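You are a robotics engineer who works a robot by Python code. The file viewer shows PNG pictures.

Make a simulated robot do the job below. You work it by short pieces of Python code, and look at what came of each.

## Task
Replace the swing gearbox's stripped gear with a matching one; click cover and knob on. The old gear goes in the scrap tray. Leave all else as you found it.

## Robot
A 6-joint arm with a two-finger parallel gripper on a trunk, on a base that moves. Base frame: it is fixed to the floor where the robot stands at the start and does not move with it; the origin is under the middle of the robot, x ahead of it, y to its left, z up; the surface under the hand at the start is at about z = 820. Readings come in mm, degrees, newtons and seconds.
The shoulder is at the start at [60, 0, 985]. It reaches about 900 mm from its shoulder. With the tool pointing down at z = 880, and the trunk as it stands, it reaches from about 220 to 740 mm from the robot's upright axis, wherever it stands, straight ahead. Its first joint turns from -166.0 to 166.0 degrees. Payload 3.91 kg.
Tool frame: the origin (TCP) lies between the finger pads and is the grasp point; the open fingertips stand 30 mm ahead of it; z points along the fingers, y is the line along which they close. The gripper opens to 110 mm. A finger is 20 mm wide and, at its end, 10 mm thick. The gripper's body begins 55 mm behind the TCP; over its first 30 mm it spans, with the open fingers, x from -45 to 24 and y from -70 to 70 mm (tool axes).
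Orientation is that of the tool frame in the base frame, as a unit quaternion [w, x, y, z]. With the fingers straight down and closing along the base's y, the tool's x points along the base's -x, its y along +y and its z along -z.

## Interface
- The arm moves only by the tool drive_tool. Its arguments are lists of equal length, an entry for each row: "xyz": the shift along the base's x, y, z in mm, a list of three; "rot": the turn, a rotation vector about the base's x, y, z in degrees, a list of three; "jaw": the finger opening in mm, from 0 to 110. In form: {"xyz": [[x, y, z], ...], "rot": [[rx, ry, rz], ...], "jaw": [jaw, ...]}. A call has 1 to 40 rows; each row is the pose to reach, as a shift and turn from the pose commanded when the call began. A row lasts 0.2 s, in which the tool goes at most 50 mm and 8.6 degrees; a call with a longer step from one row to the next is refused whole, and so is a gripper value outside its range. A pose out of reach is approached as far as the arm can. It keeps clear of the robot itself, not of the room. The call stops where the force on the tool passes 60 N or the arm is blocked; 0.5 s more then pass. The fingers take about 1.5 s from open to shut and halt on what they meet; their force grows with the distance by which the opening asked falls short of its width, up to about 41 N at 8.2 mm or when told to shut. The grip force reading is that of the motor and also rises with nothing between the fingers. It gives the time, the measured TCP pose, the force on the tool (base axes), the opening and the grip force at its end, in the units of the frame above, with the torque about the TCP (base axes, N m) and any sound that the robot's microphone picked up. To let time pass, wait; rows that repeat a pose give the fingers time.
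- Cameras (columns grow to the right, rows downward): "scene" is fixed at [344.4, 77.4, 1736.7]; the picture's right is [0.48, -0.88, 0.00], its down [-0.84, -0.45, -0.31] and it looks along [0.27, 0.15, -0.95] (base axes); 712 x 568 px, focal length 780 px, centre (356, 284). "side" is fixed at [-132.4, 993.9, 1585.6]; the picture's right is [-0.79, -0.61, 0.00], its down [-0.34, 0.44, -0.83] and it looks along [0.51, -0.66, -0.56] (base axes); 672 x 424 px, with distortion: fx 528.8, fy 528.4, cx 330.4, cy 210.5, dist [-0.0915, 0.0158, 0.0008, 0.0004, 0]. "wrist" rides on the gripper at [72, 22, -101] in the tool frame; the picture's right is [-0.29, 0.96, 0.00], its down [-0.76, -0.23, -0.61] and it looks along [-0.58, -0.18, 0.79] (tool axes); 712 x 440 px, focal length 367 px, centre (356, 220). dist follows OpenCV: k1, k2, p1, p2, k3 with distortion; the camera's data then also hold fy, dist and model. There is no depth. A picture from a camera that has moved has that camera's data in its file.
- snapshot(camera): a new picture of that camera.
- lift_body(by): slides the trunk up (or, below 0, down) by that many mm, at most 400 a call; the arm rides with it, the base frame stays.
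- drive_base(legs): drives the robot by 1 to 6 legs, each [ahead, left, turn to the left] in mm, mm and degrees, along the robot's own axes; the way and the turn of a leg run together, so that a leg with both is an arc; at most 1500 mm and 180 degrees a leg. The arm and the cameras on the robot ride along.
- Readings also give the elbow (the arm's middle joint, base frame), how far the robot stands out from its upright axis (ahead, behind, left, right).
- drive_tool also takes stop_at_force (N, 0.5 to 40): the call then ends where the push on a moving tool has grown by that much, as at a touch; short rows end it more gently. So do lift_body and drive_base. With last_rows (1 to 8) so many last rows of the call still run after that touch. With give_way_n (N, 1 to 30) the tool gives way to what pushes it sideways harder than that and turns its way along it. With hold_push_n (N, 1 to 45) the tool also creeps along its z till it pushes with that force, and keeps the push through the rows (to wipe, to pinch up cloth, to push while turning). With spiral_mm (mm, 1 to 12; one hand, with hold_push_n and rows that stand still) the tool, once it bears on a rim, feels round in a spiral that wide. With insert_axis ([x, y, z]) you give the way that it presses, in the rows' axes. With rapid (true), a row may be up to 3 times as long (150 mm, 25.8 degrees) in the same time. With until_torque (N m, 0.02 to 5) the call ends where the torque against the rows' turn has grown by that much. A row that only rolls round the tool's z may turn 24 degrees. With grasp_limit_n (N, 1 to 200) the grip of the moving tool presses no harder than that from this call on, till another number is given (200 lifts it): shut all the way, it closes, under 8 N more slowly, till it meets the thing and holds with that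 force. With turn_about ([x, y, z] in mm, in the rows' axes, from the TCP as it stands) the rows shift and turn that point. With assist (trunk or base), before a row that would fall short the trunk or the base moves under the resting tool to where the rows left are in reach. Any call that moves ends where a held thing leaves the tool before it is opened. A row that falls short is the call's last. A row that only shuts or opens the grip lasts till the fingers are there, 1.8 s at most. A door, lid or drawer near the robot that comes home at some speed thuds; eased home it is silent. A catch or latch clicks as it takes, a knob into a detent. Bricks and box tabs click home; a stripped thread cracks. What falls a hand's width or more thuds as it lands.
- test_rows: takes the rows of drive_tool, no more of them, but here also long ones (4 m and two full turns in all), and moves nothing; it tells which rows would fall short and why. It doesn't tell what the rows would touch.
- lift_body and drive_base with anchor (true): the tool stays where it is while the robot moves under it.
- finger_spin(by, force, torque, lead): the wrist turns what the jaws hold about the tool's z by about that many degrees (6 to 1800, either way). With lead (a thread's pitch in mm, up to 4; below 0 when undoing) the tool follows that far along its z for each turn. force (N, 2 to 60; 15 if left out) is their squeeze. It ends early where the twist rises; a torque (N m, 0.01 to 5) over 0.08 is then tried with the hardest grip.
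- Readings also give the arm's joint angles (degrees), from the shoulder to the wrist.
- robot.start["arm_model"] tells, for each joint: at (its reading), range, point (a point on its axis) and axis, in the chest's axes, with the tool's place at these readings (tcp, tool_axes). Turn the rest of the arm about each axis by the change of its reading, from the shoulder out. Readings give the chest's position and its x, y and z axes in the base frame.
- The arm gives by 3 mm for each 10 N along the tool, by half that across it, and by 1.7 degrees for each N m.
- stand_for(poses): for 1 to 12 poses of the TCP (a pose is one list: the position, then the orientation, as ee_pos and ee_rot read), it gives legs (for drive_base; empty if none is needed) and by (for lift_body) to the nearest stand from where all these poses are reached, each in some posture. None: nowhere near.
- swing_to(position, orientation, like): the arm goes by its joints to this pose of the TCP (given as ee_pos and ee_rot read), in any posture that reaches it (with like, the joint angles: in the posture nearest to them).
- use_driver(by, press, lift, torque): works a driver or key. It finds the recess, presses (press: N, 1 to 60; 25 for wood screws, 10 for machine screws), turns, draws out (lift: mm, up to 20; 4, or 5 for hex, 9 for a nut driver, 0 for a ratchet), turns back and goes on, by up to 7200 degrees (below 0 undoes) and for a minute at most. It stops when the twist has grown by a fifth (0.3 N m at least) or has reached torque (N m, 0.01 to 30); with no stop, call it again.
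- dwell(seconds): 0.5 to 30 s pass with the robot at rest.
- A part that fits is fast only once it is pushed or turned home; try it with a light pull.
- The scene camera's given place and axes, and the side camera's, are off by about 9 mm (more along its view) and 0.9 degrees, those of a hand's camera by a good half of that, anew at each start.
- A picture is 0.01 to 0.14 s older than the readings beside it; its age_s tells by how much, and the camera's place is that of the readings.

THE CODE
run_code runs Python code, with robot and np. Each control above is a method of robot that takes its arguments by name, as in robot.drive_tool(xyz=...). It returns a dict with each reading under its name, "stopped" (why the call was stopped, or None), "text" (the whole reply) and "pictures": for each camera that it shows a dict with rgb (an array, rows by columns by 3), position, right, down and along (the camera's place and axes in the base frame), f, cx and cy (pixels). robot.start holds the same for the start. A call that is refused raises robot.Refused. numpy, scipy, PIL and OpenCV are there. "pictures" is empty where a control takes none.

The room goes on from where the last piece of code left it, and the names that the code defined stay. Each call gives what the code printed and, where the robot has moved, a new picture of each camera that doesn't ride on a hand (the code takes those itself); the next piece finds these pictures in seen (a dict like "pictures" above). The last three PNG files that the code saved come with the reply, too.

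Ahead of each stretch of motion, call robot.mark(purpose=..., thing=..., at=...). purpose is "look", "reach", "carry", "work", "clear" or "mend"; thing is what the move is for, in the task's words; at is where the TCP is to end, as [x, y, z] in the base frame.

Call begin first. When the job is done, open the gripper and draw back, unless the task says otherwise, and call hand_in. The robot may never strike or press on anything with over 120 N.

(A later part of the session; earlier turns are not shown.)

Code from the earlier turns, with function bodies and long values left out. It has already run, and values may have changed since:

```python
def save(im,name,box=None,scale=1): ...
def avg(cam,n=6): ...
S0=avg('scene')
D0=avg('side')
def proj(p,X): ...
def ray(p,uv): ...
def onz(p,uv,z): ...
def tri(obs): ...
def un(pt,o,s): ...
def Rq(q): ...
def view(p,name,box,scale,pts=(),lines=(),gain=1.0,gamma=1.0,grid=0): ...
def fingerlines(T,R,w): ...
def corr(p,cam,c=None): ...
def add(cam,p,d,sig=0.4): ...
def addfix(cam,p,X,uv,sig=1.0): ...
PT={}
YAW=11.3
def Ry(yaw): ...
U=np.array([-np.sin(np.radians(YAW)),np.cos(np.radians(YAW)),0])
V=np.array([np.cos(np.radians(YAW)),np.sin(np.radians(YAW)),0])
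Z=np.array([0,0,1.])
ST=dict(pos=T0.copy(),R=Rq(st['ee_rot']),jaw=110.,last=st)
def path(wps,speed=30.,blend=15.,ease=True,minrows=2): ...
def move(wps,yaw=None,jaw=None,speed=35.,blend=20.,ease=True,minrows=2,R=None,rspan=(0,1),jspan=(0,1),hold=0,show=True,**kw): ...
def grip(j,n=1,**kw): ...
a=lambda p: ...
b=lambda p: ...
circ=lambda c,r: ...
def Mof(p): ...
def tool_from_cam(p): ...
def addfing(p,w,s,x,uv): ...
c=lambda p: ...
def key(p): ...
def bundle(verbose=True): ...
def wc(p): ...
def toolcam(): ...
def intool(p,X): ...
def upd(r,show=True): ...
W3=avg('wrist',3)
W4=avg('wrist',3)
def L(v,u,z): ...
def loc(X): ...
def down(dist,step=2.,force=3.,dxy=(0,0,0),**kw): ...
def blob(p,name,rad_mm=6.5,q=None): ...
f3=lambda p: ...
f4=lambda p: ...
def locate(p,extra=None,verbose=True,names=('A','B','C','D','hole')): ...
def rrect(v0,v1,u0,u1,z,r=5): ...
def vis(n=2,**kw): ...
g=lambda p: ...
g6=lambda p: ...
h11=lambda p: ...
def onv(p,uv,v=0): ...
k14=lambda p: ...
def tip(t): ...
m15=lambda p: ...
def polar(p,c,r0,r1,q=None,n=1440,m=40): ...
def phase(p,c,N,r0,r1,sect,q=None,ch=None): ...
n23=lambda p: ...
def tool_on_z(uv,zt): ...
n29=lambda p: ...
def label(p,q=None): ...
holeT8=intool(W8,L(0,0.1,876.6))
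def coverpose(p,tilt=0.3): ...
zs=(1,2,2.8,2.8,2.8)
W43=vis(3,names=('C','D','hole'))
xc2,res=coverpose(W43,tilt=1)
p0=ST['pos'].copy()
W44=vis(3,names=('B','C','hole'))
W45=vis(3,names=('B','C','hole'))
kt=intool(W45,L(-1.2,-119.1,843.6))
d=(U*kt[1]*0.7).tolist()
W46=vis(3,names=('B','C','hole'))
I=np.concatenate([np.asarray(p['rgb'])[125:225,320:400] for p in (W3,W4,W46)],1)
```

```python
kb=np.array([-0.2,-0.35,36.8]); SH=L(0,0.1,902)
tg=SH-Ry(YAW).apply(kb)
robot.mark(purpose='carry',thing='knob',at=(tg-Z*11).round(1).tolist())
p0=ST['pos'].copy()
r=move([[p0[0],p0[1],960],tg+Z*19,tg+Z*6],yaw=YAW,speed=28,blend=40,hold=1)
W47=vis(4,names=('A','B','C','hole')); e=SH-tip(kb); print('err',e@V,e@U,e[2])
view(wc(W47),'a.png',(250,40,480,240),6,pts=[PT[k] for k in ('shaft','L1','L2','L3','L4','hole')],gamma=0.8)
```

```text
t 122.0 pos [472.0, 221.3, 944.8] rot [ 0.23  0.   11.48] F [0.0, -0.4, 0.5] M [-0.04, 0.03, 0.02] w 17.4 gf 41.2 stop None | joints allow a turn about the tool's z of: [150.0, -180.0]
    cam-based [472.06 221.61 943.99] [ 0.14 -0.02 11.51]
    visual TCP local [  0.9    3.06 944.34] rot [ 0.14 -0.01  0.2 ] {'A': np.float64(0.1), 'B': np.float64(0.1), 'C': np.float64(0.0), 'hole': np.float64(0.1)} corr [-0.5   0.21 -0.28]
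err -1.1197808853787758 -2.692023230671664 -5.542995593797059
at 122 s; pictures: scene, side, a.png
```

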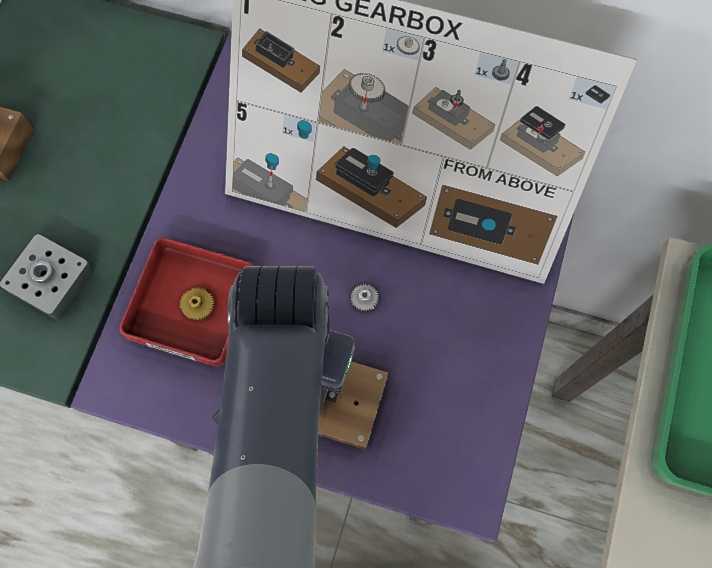

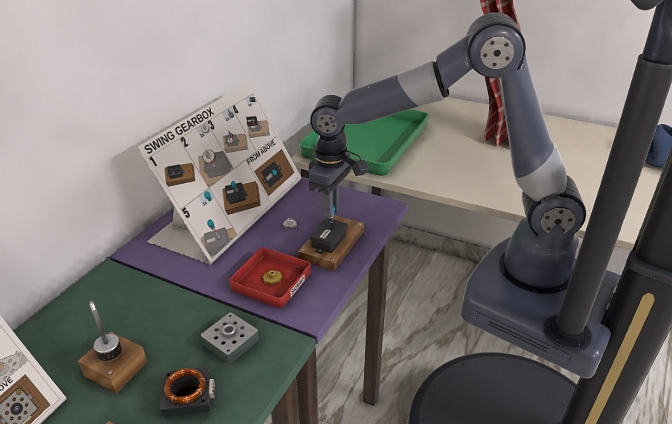

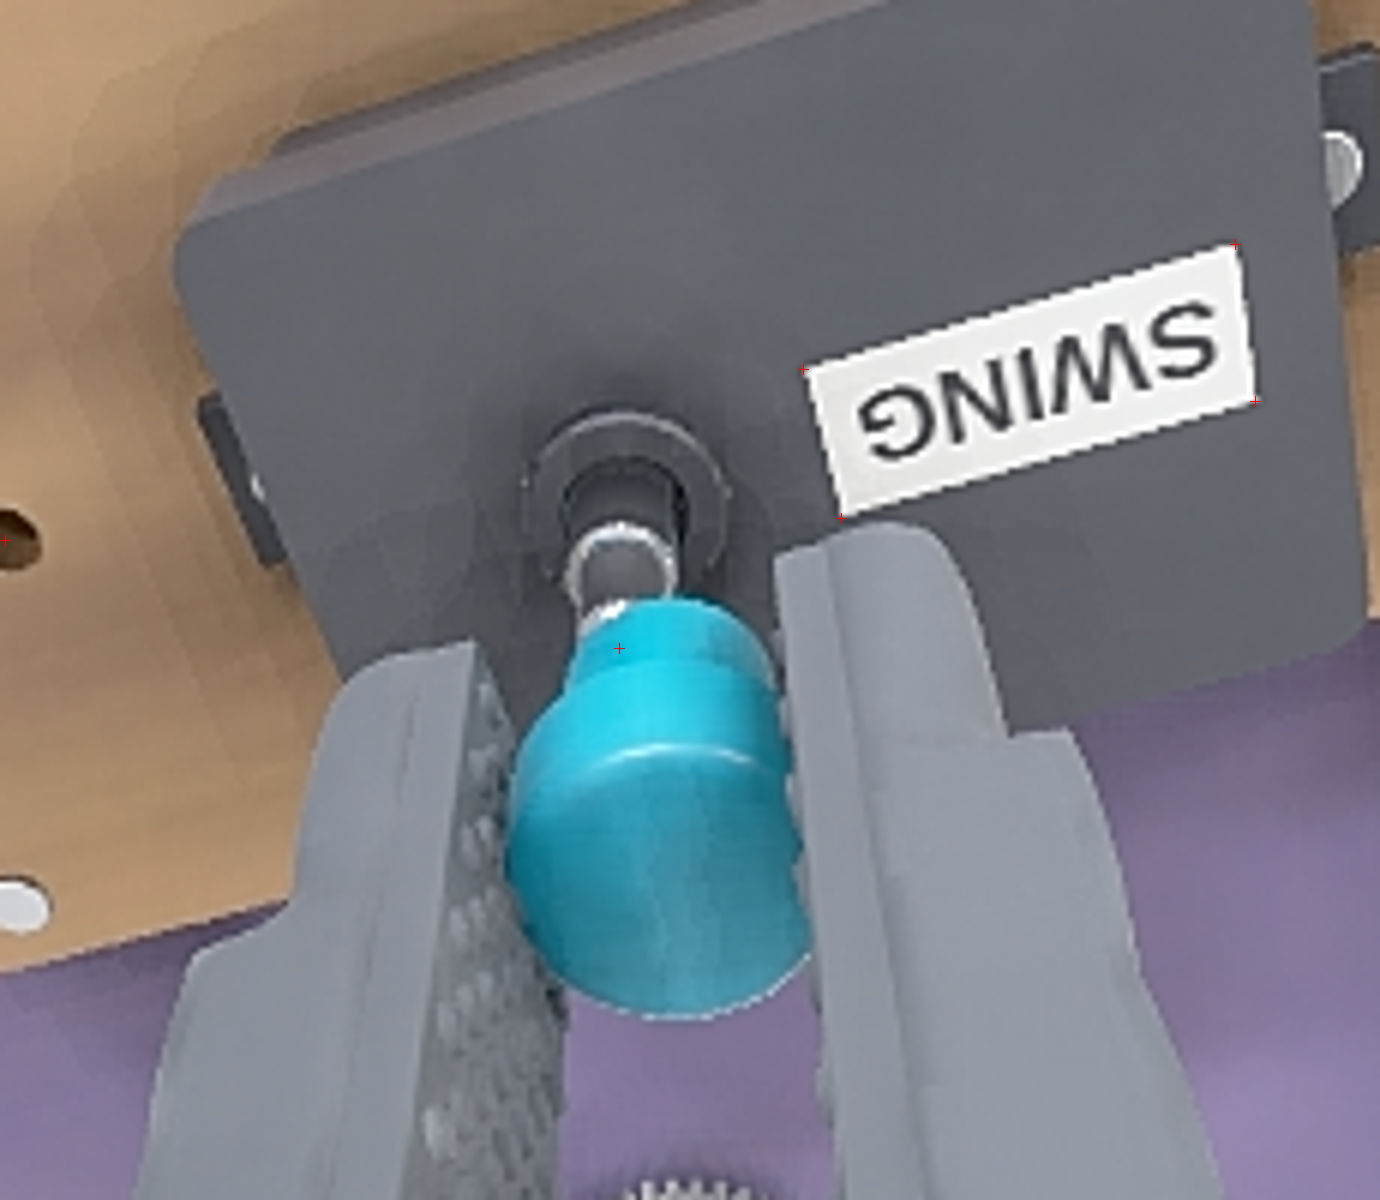

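```python
err=(e@V)*0.8*V+(e@U)*0.85*U
xyz=[(err*f_-Z*z).tolist() for f_,z in ((.5,.7),(1,1.8),(1,3),(1,3))]
r=upd(robot.drive_tool(xyz=xyz,rot=[[0,0,0]]*len(xyz),jaw=[0]*len(xyz),stop_at_force=3))
W48=vis(4,names=('A','B','C','hole')); e=SH-tip(kb); print('err',e@V,e@U,e[2])
view(wc(W48),'a.png',(300,90,420,220),8,pts=[PT['shaft'],tip(kb)],lines=[circ(tip(kb),7)],gamma=0.8)
```

```text
t 123.1 pos [471.2, 218.1, 941.9] rot [ 0.23  0.   11.48] F [0.1, 0.2, -0.6] M [0.0, 0.02, -0.01] w 17.4 gf 40.7 stop None | joints allow a turn about the tool's z of: [150.0, -180.0]
    cam-based [470.88 217.37 942.26] [ 0.11 -0.14 11.49]
    visual TCP local [ -0.7    0.44 941.78] rot [ 0.15 -0.13  0.19] {'A': np.float64(0.0), 'B': np.float64(0.1), 'C': np.float64(0.1), 'hole': np.float64(0.1)} corr [ 0.8  -0.28  0.38]
err 0.39613467346292375 -0.07526056351207294 -2.9763986347672926
at 123 s; pictures: scene, side, a.png
```

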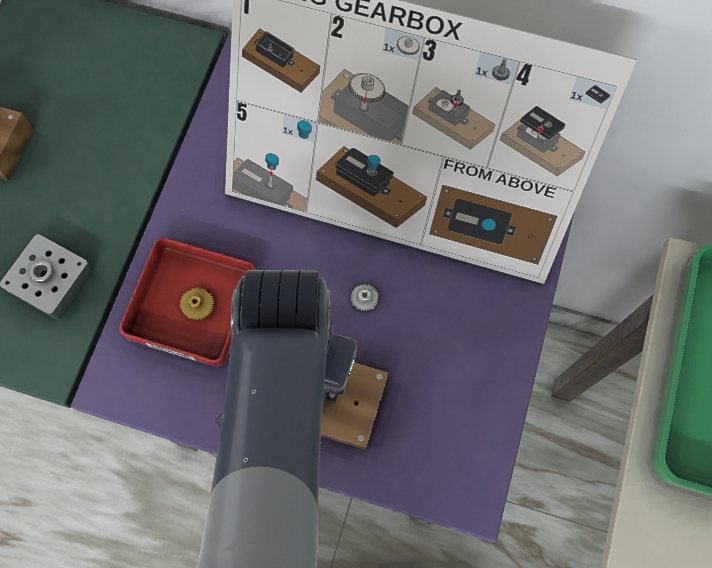

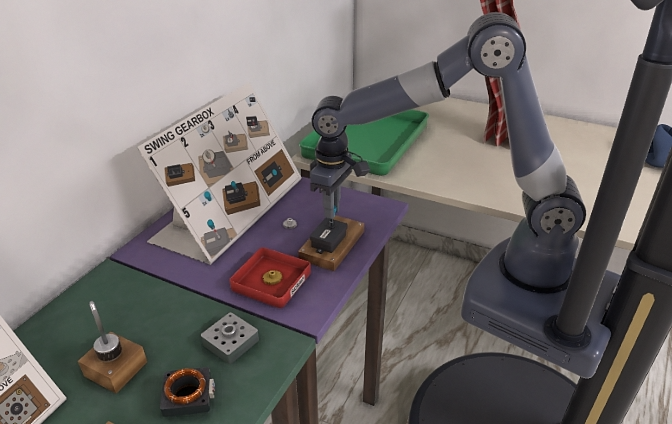

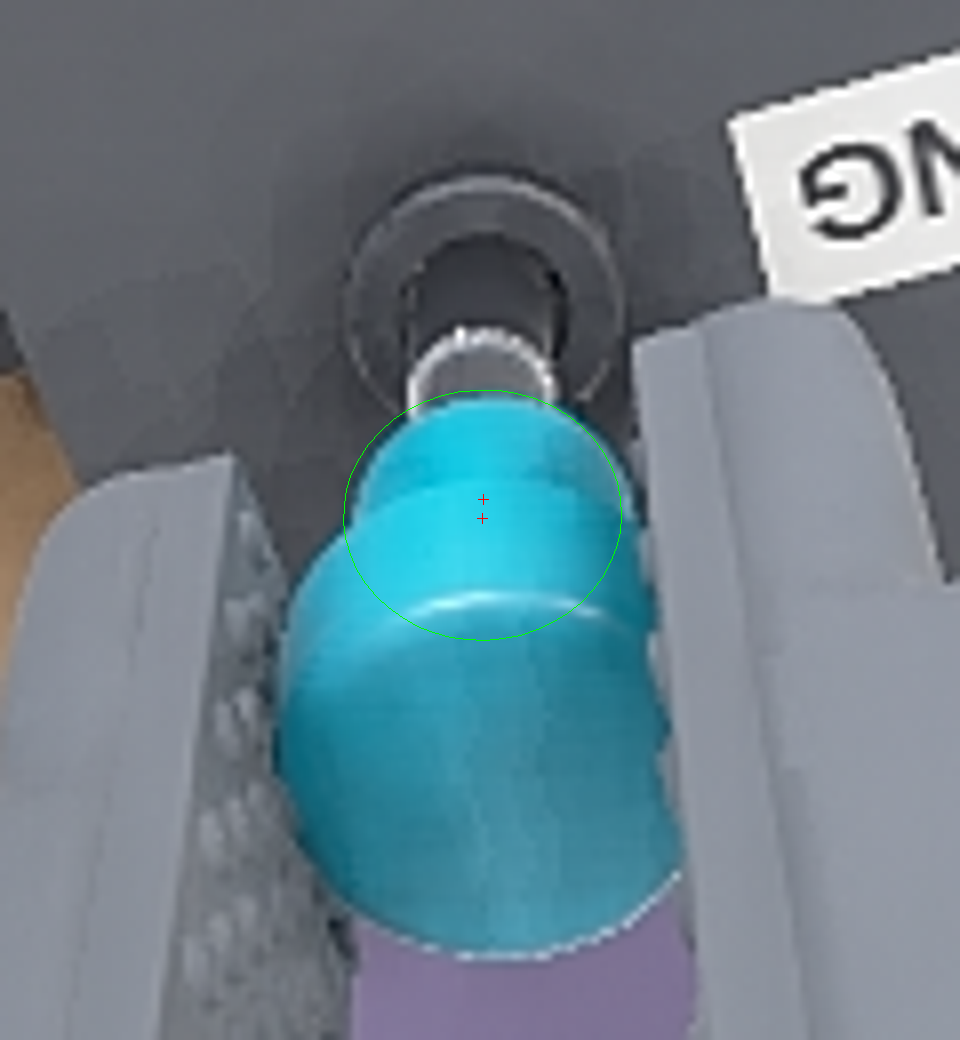

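```python
robot.mark(purpose='work',thing='knob',at=L(-0.3,0,928).round(1).tolist())
err=-0.5*U
zs=(1,2,3,4,5,6.2,7.5,9,10.5)
r=upd(robot.drive_tool(xyz=[(err-Z*z).tolist() for z in zs],rot=[[0,0,0]]*len(zs),jaw=[0]*len(zs),stop_at_force=6))
W49=vis(3,names=('A','B','C','hole')); e=SH-tip(kb); print('err',e@V,e@U,e[2])
if e[2]>3.5:
    zs=np.arange(1.5,17,1.5)
    r=upd(robot.drive_tool(xyz=[[0,0,-float(z)] for z in zs],rot=[[0,0,0]]*len(zs),jaw=[0]*len(zs),stop_at_force=24))
W50=vis(3,names=('A','B','C','hole')); print('knob top',loc(tip([-0.2,0,12.6])))
view(wc(W50),'a.png',(300,90,420,220),8,pts=[PT['knob']],lines=[circ(PT['knob'],10)],gamma=0.8)
```

```text
t 125.3 pos [470.6, 216.5, 931.3] rot [ 0.34  0.   11.48] F [0.2, 0.8, -0.1] M [0.03, 0.0, -0.02] w 17.4 gf 40.3 stop None | joints allow a turn about the tool's z of: [150.0, -180.0]
    cam-based [472.18 217.17 931.01] [ 0.14 -0.03 11.49]
    visual TCP local [ -0.49  -1.22 931.45] rot [ 0.12 -0.01  0.19] {'A': np.float64(0.0), 'B': np.float64(0.1), 'C': np.float64(0.0), 'hole': np.float64(0.1)} corr [-0.58 -0.21 -0.74]
err 0.2624270770274595 1.5956767721698017 7.347955833790138
t 128.0 pos [472.2, 217.6, 928.9] rot [ 0.46 -0.34 11.59] F [0.5, 0.1, 2.8] M [-0.03, -0.04, -0.01] w 17.4 gf 40.9 stop stopped in row 11: the force on the tool changed by as much as was asked; the commanded pose now lies on the row's line, as far along as the tool got | joints allow a turn about the tool's z of: [150.0, -180.0] / heard: snap / stopped in row 11: the force on the tool changed by as much as was asked; the commanded pose now lies on the row's line, as far along as the tool got
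    cam-based [471.46 216.87 928.64] [ 0.4  -0.34 11.47]
    visual TCP local [ -0.34  -0.39 928.35] rot [ 0.44 -0.3   0.18] {'A': np.float64(0.0), 'B': np.float64(0.1), 'C': np.float64(0.1), 'hole': np.float64(0.0)} corr [ 0.57 -0.22  0.21]
knob top [ -0.06  -0.3  915.75]
at 128 s; pictures: scene, side, a.png
```

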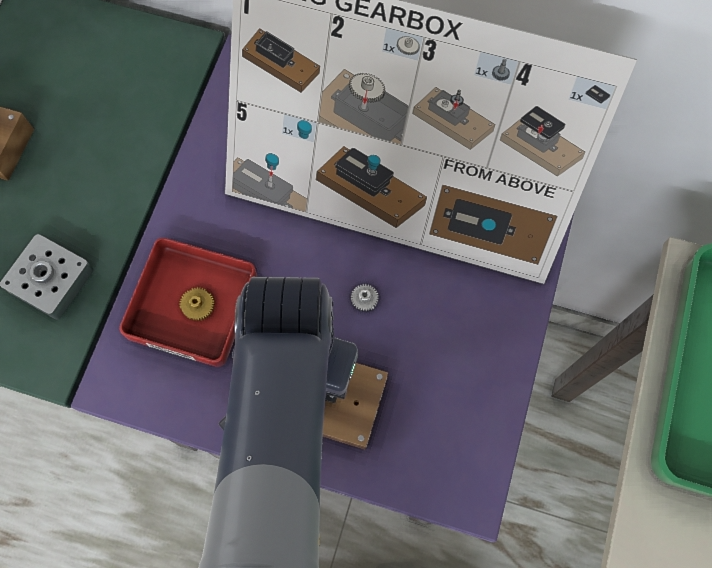

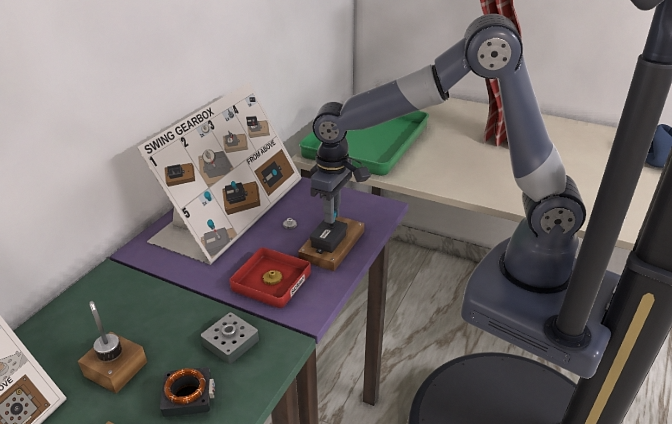

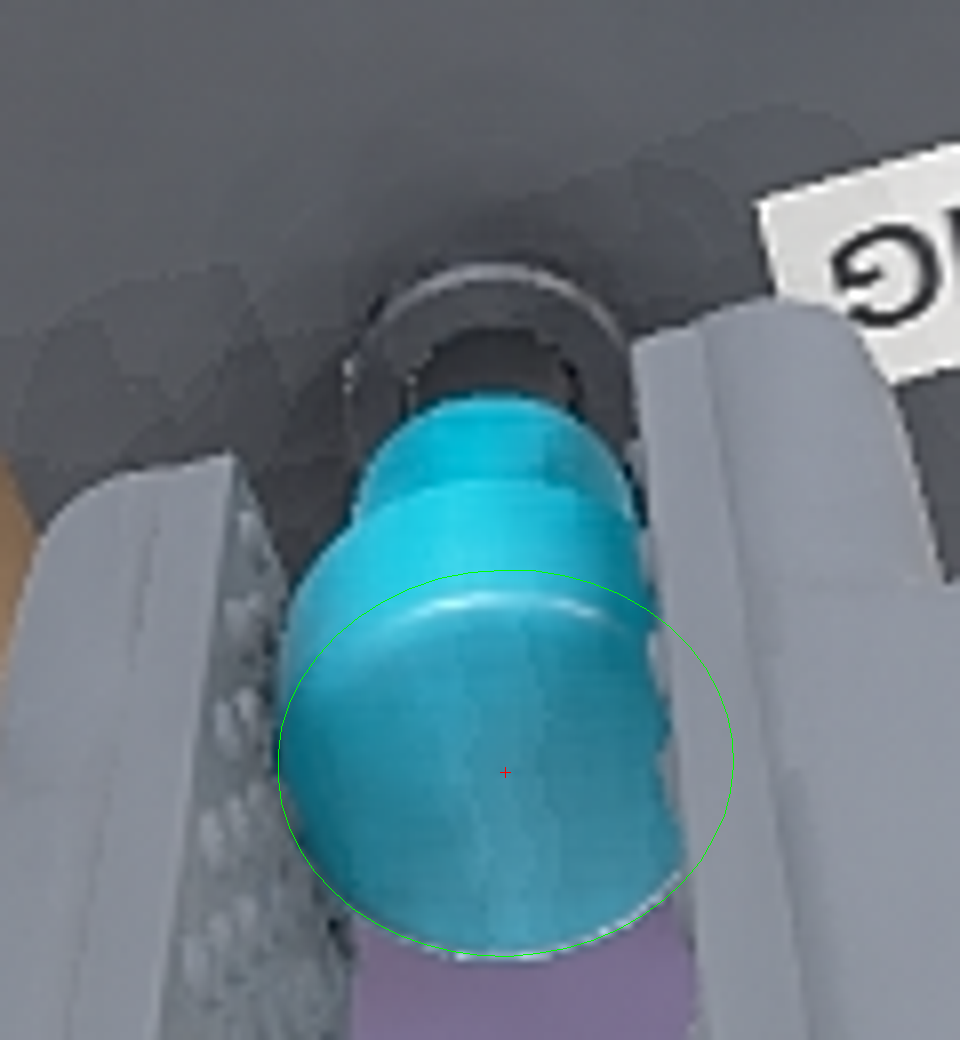

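```python
z0=ST['pos'][2]
zs=(0.8,1.6,2.4,3.2,4,4.8,5.6,6.4)
r=upd(robot.drive_tool(xyz=[[0,0,z] for z in zs],rot=[[0,0,0]]*len(zs),jaw=[0]*len(zs),stop_at_force=5))
W51=vis(3,names=('A','B','C','hole')); print('rise',ST['pos'][2]-z0)
view(wc(W51),'a.png',(250,40,480,240),6,pts=[PT[k] for k in ('knob','L1','L2','L3','L4')],gamma=0.8)
```

```text
t 129.8 pos [471.5, 218.0, 928.9] rot [ 0.23 -0.11 11.36] F [0.0, -0.5, -1.1] M [-0.02, -0.04, 0.01] w 17.4 gf 40.8 stop stopped in row 7: the force on the tool changed by as much as was asked; the commanded pose now lies on the row's line, as far along as the tool got | joints allow a turn about the tool's z of: [150.0, -180.0] / stopped in row 7: the force on the tool changed by as much as was asked; the commanded pose now lies on the row's line, as far along as the tool got
    cam-based [472.05 216.79 928.93] [ 0.    0.05 11.46]
    visual TCP local [ -0.63  -0.16 929.41] rot [0.02 0.06 0.17] {'A': np.float64(0.2), 'B': np.float64(0.1), 'C': np.float64(0.1), 'hole': np.float64(0.2)} corr [ 0.71 -0.46 -0.97]
rise 1.061421811748346
at 130 s; pictures: scene, side, a.png
```

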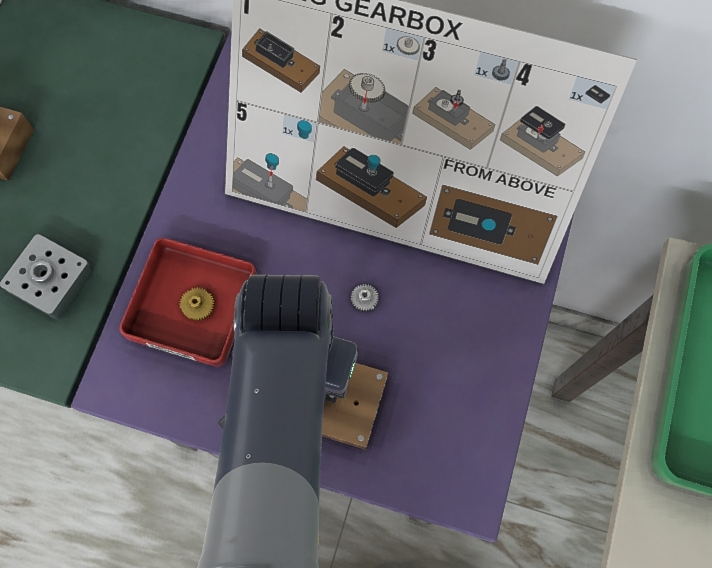

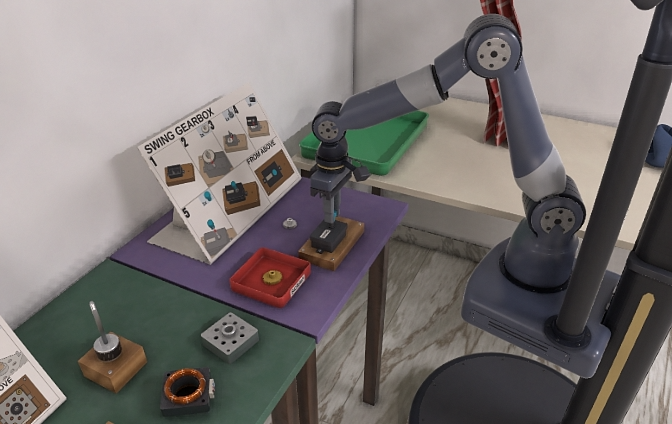

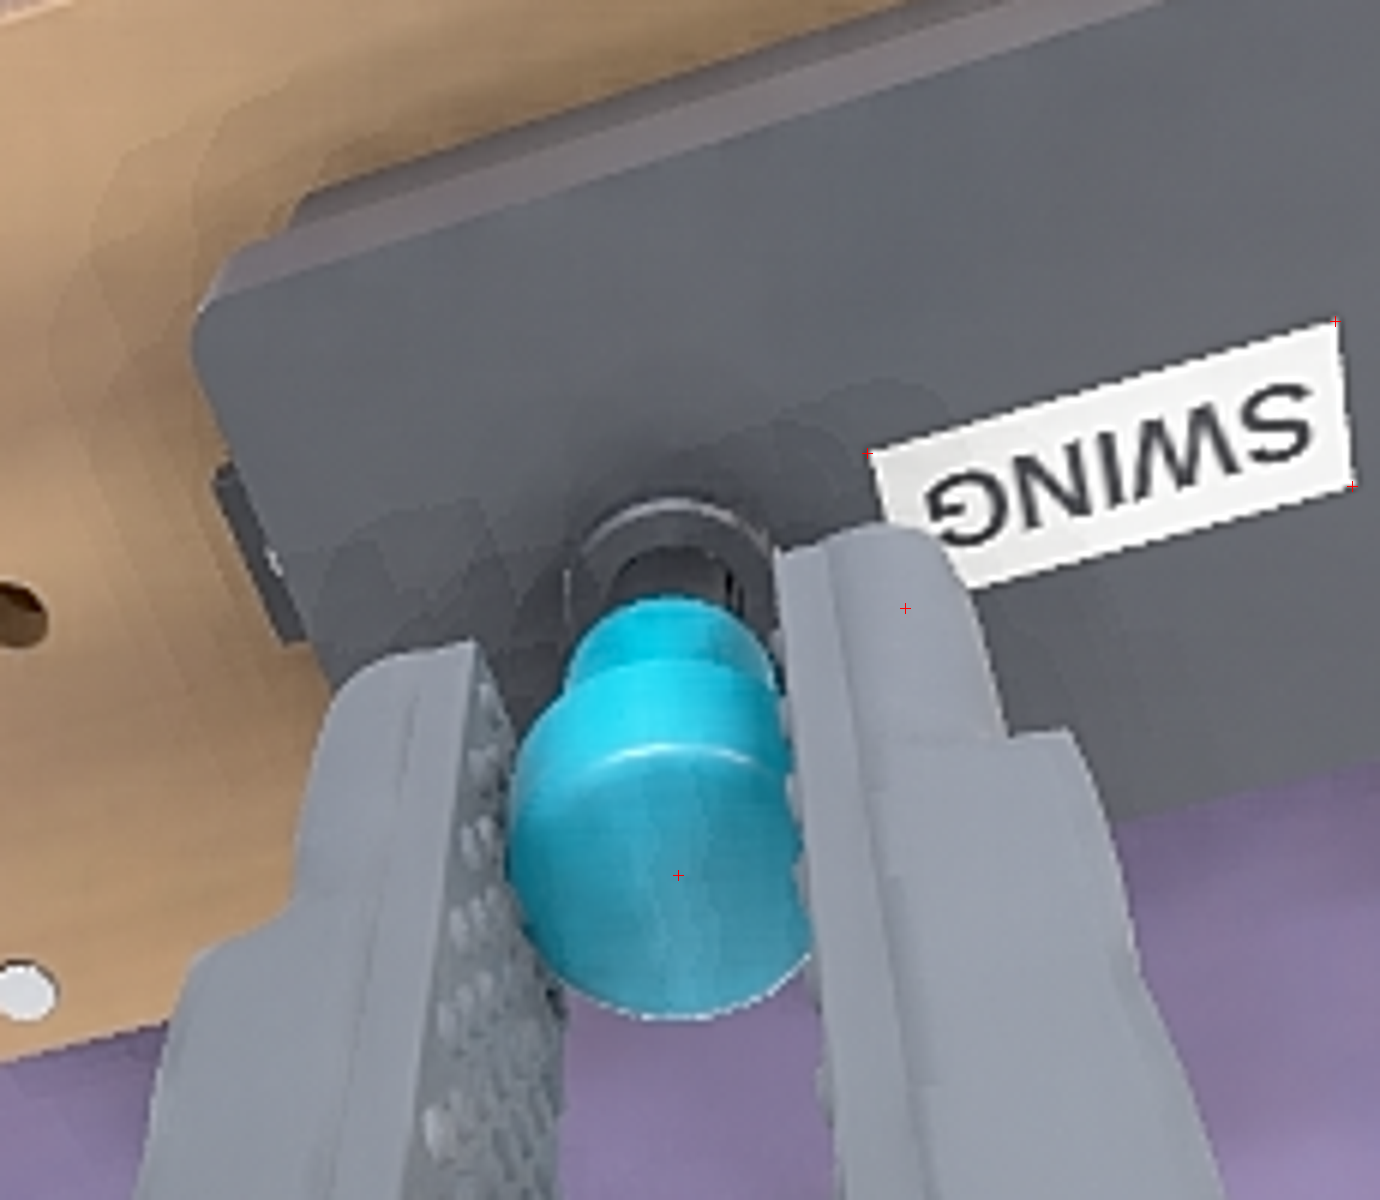

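```python
robot.mark(purpose='clear',thing='knob',at=[390,275,1110])
p0=ST['pos'].copy()
r=upd(robot.drive_tool(xyz=[[0,0,-0.8]]*2,rot=[[0,0,0]]*2,jaw=[0,34])); ST['jaw']=34
r=move([ST['pos']+Z*90,[390,275,1110]],jaw=110,jspan=(0.15,1),speed=38,blend=50)
W52=vis(4); S52=avg('scene',6); D52=avg('side',6)
view(wc(W52),'a.png',(200,0,580,240),3.6,pts=[PT[k] for k in ('knob','L1','L2','L3','L4','small')])
I=np.concatenate([p['rgb'][205:275,295:370] for p in (D0,D52)],1); save(I,'b.png',None,9)
I=np.concatenate([p['rgb'][260:455,225:400] for p in (S0,S52)],1); save(I,'c.png',None,4)
```

```text
t 130.6 pos [472.0, 217.4, 928.6] rot [ 0.11  0.23 11.48] F [0.6, 1.3, -0.6] M [0.01, 0.01, 0.01] w 33.5 gf 0.0 stop None | joints allow a turn about the tool's z of: [150.0, -180.0]
    cam-based [472.27 217.72 928.52] [ 0.08  0.2  11.47]
t 132.9 pos [389.3, 277.8, 1112.5] rot [ 0.23 -0.23 11.36] F [-0.2, -0.2, 0.3] M [-0.03, 0.02, -0.01] w 110.0 gf 0.0 stop None | joints allow a turn about the tool's z of: [140.0, -200.0]
    cam-based [ 389.08  275.85 1112.21] [ 0.17 -0.27 11.39]
    visual TCP local [ -69.85   73.66 1112.27] rot [ 0.21 -0.24  0.12] {'A': np.float64(0.1), 'B': np.float64(0.1), 'C': np.float64(0.1), 'D': np.float64(0.1), 'hole': np.float64(0.1)} corr [ 0.51 -0.2  -0.25]
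at 133 s; pictures: scene, side, a.png, b.png, c.png
```

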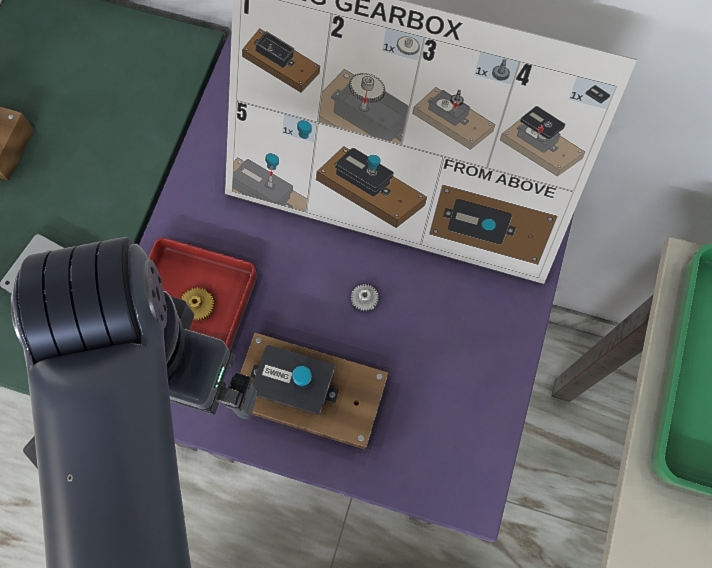

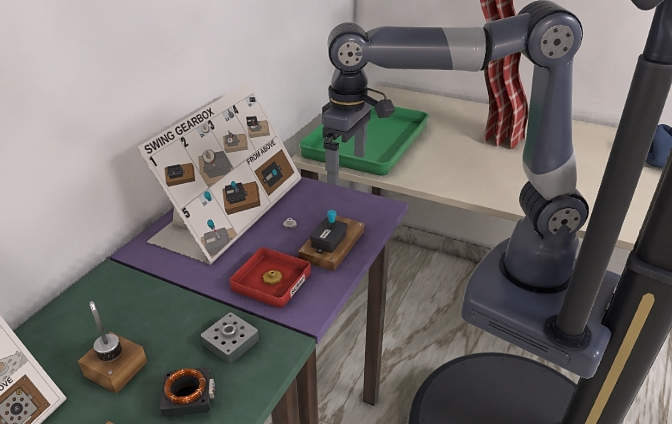

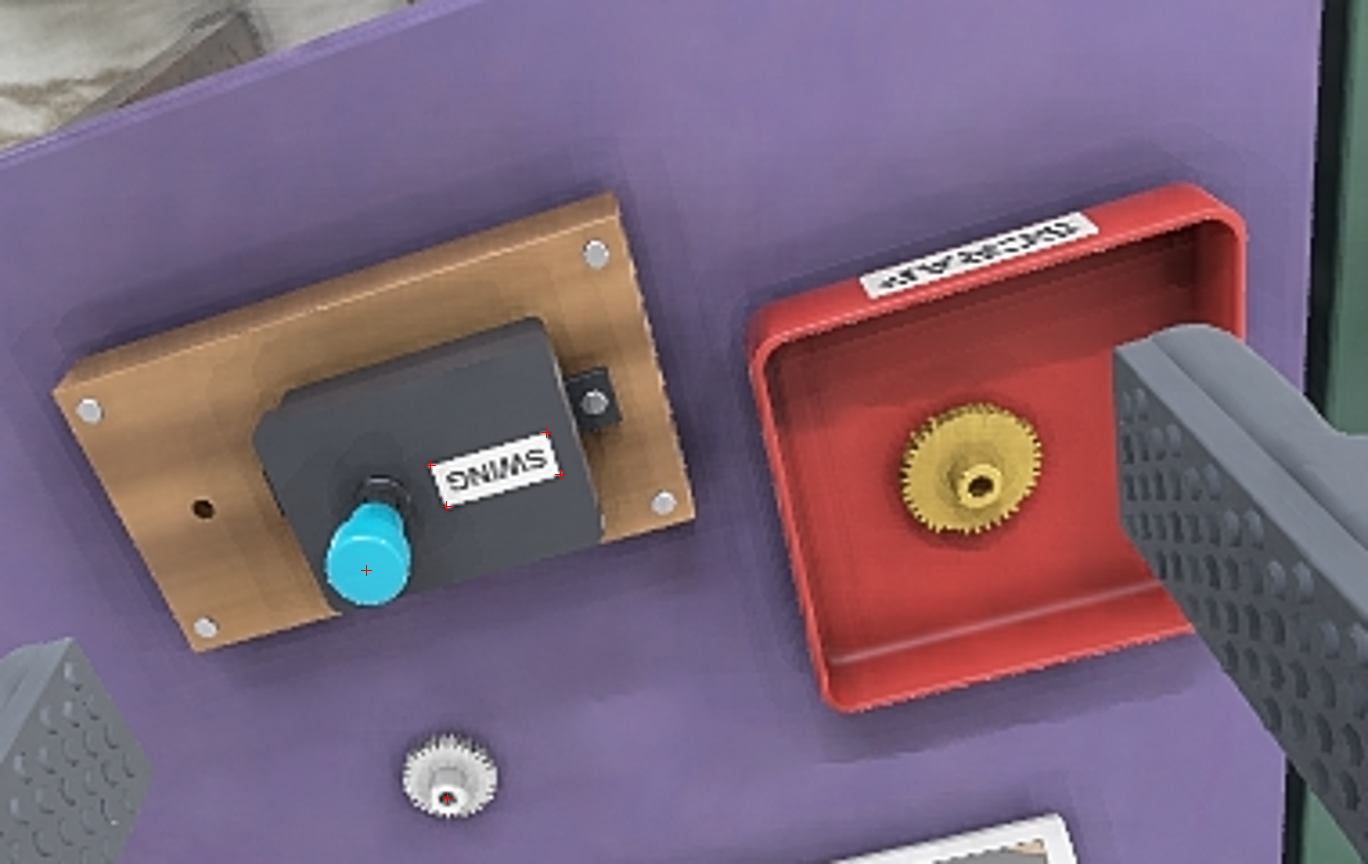

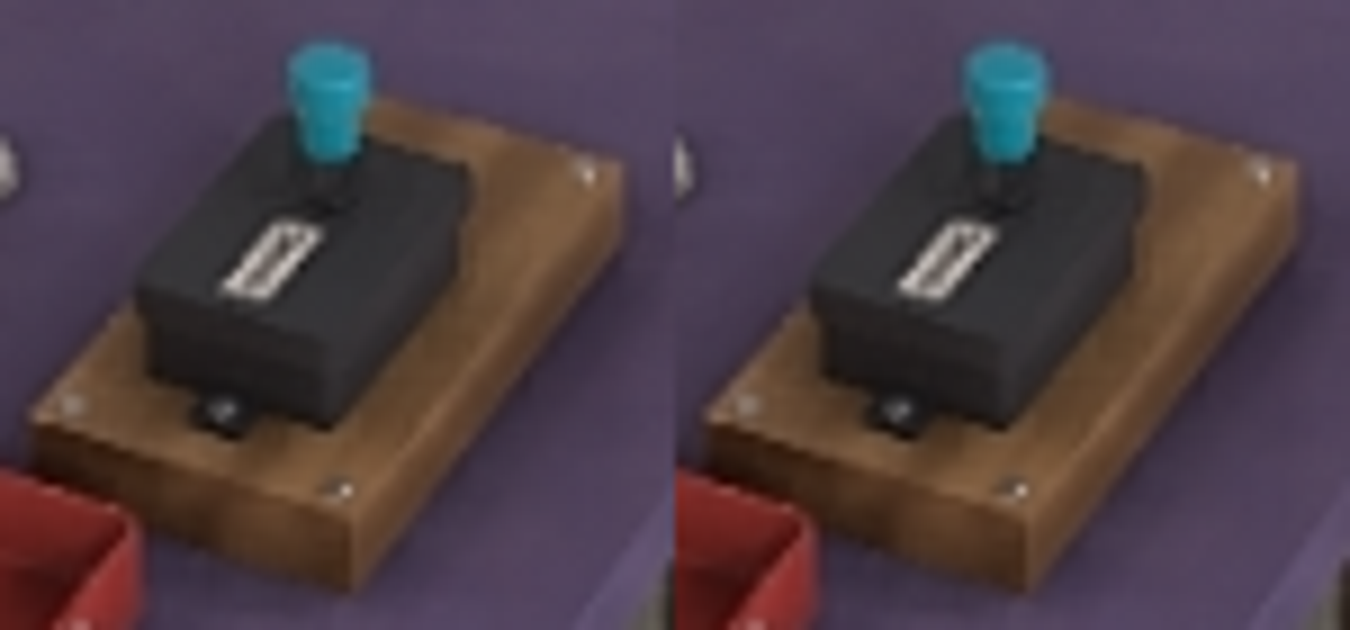

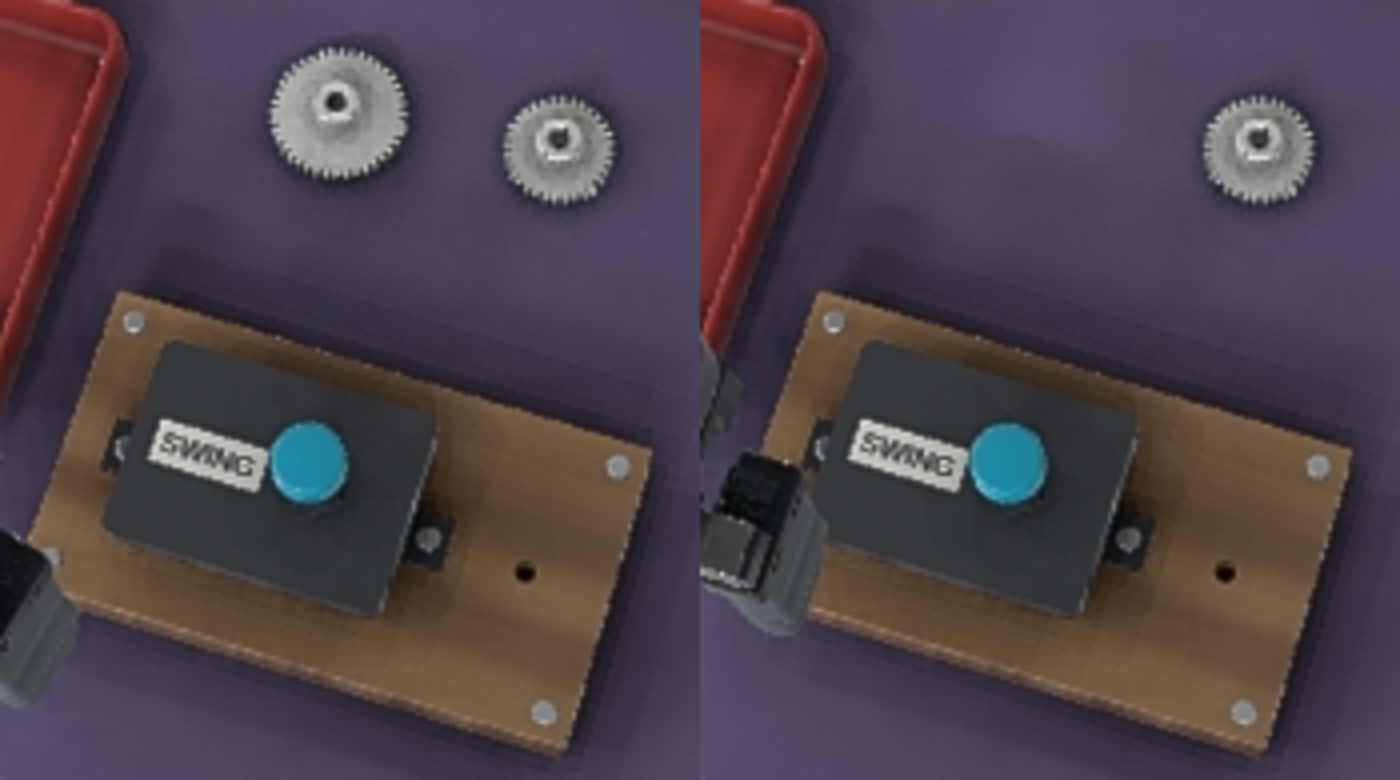

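Request:
hand_in()

```text
Handed in.
```

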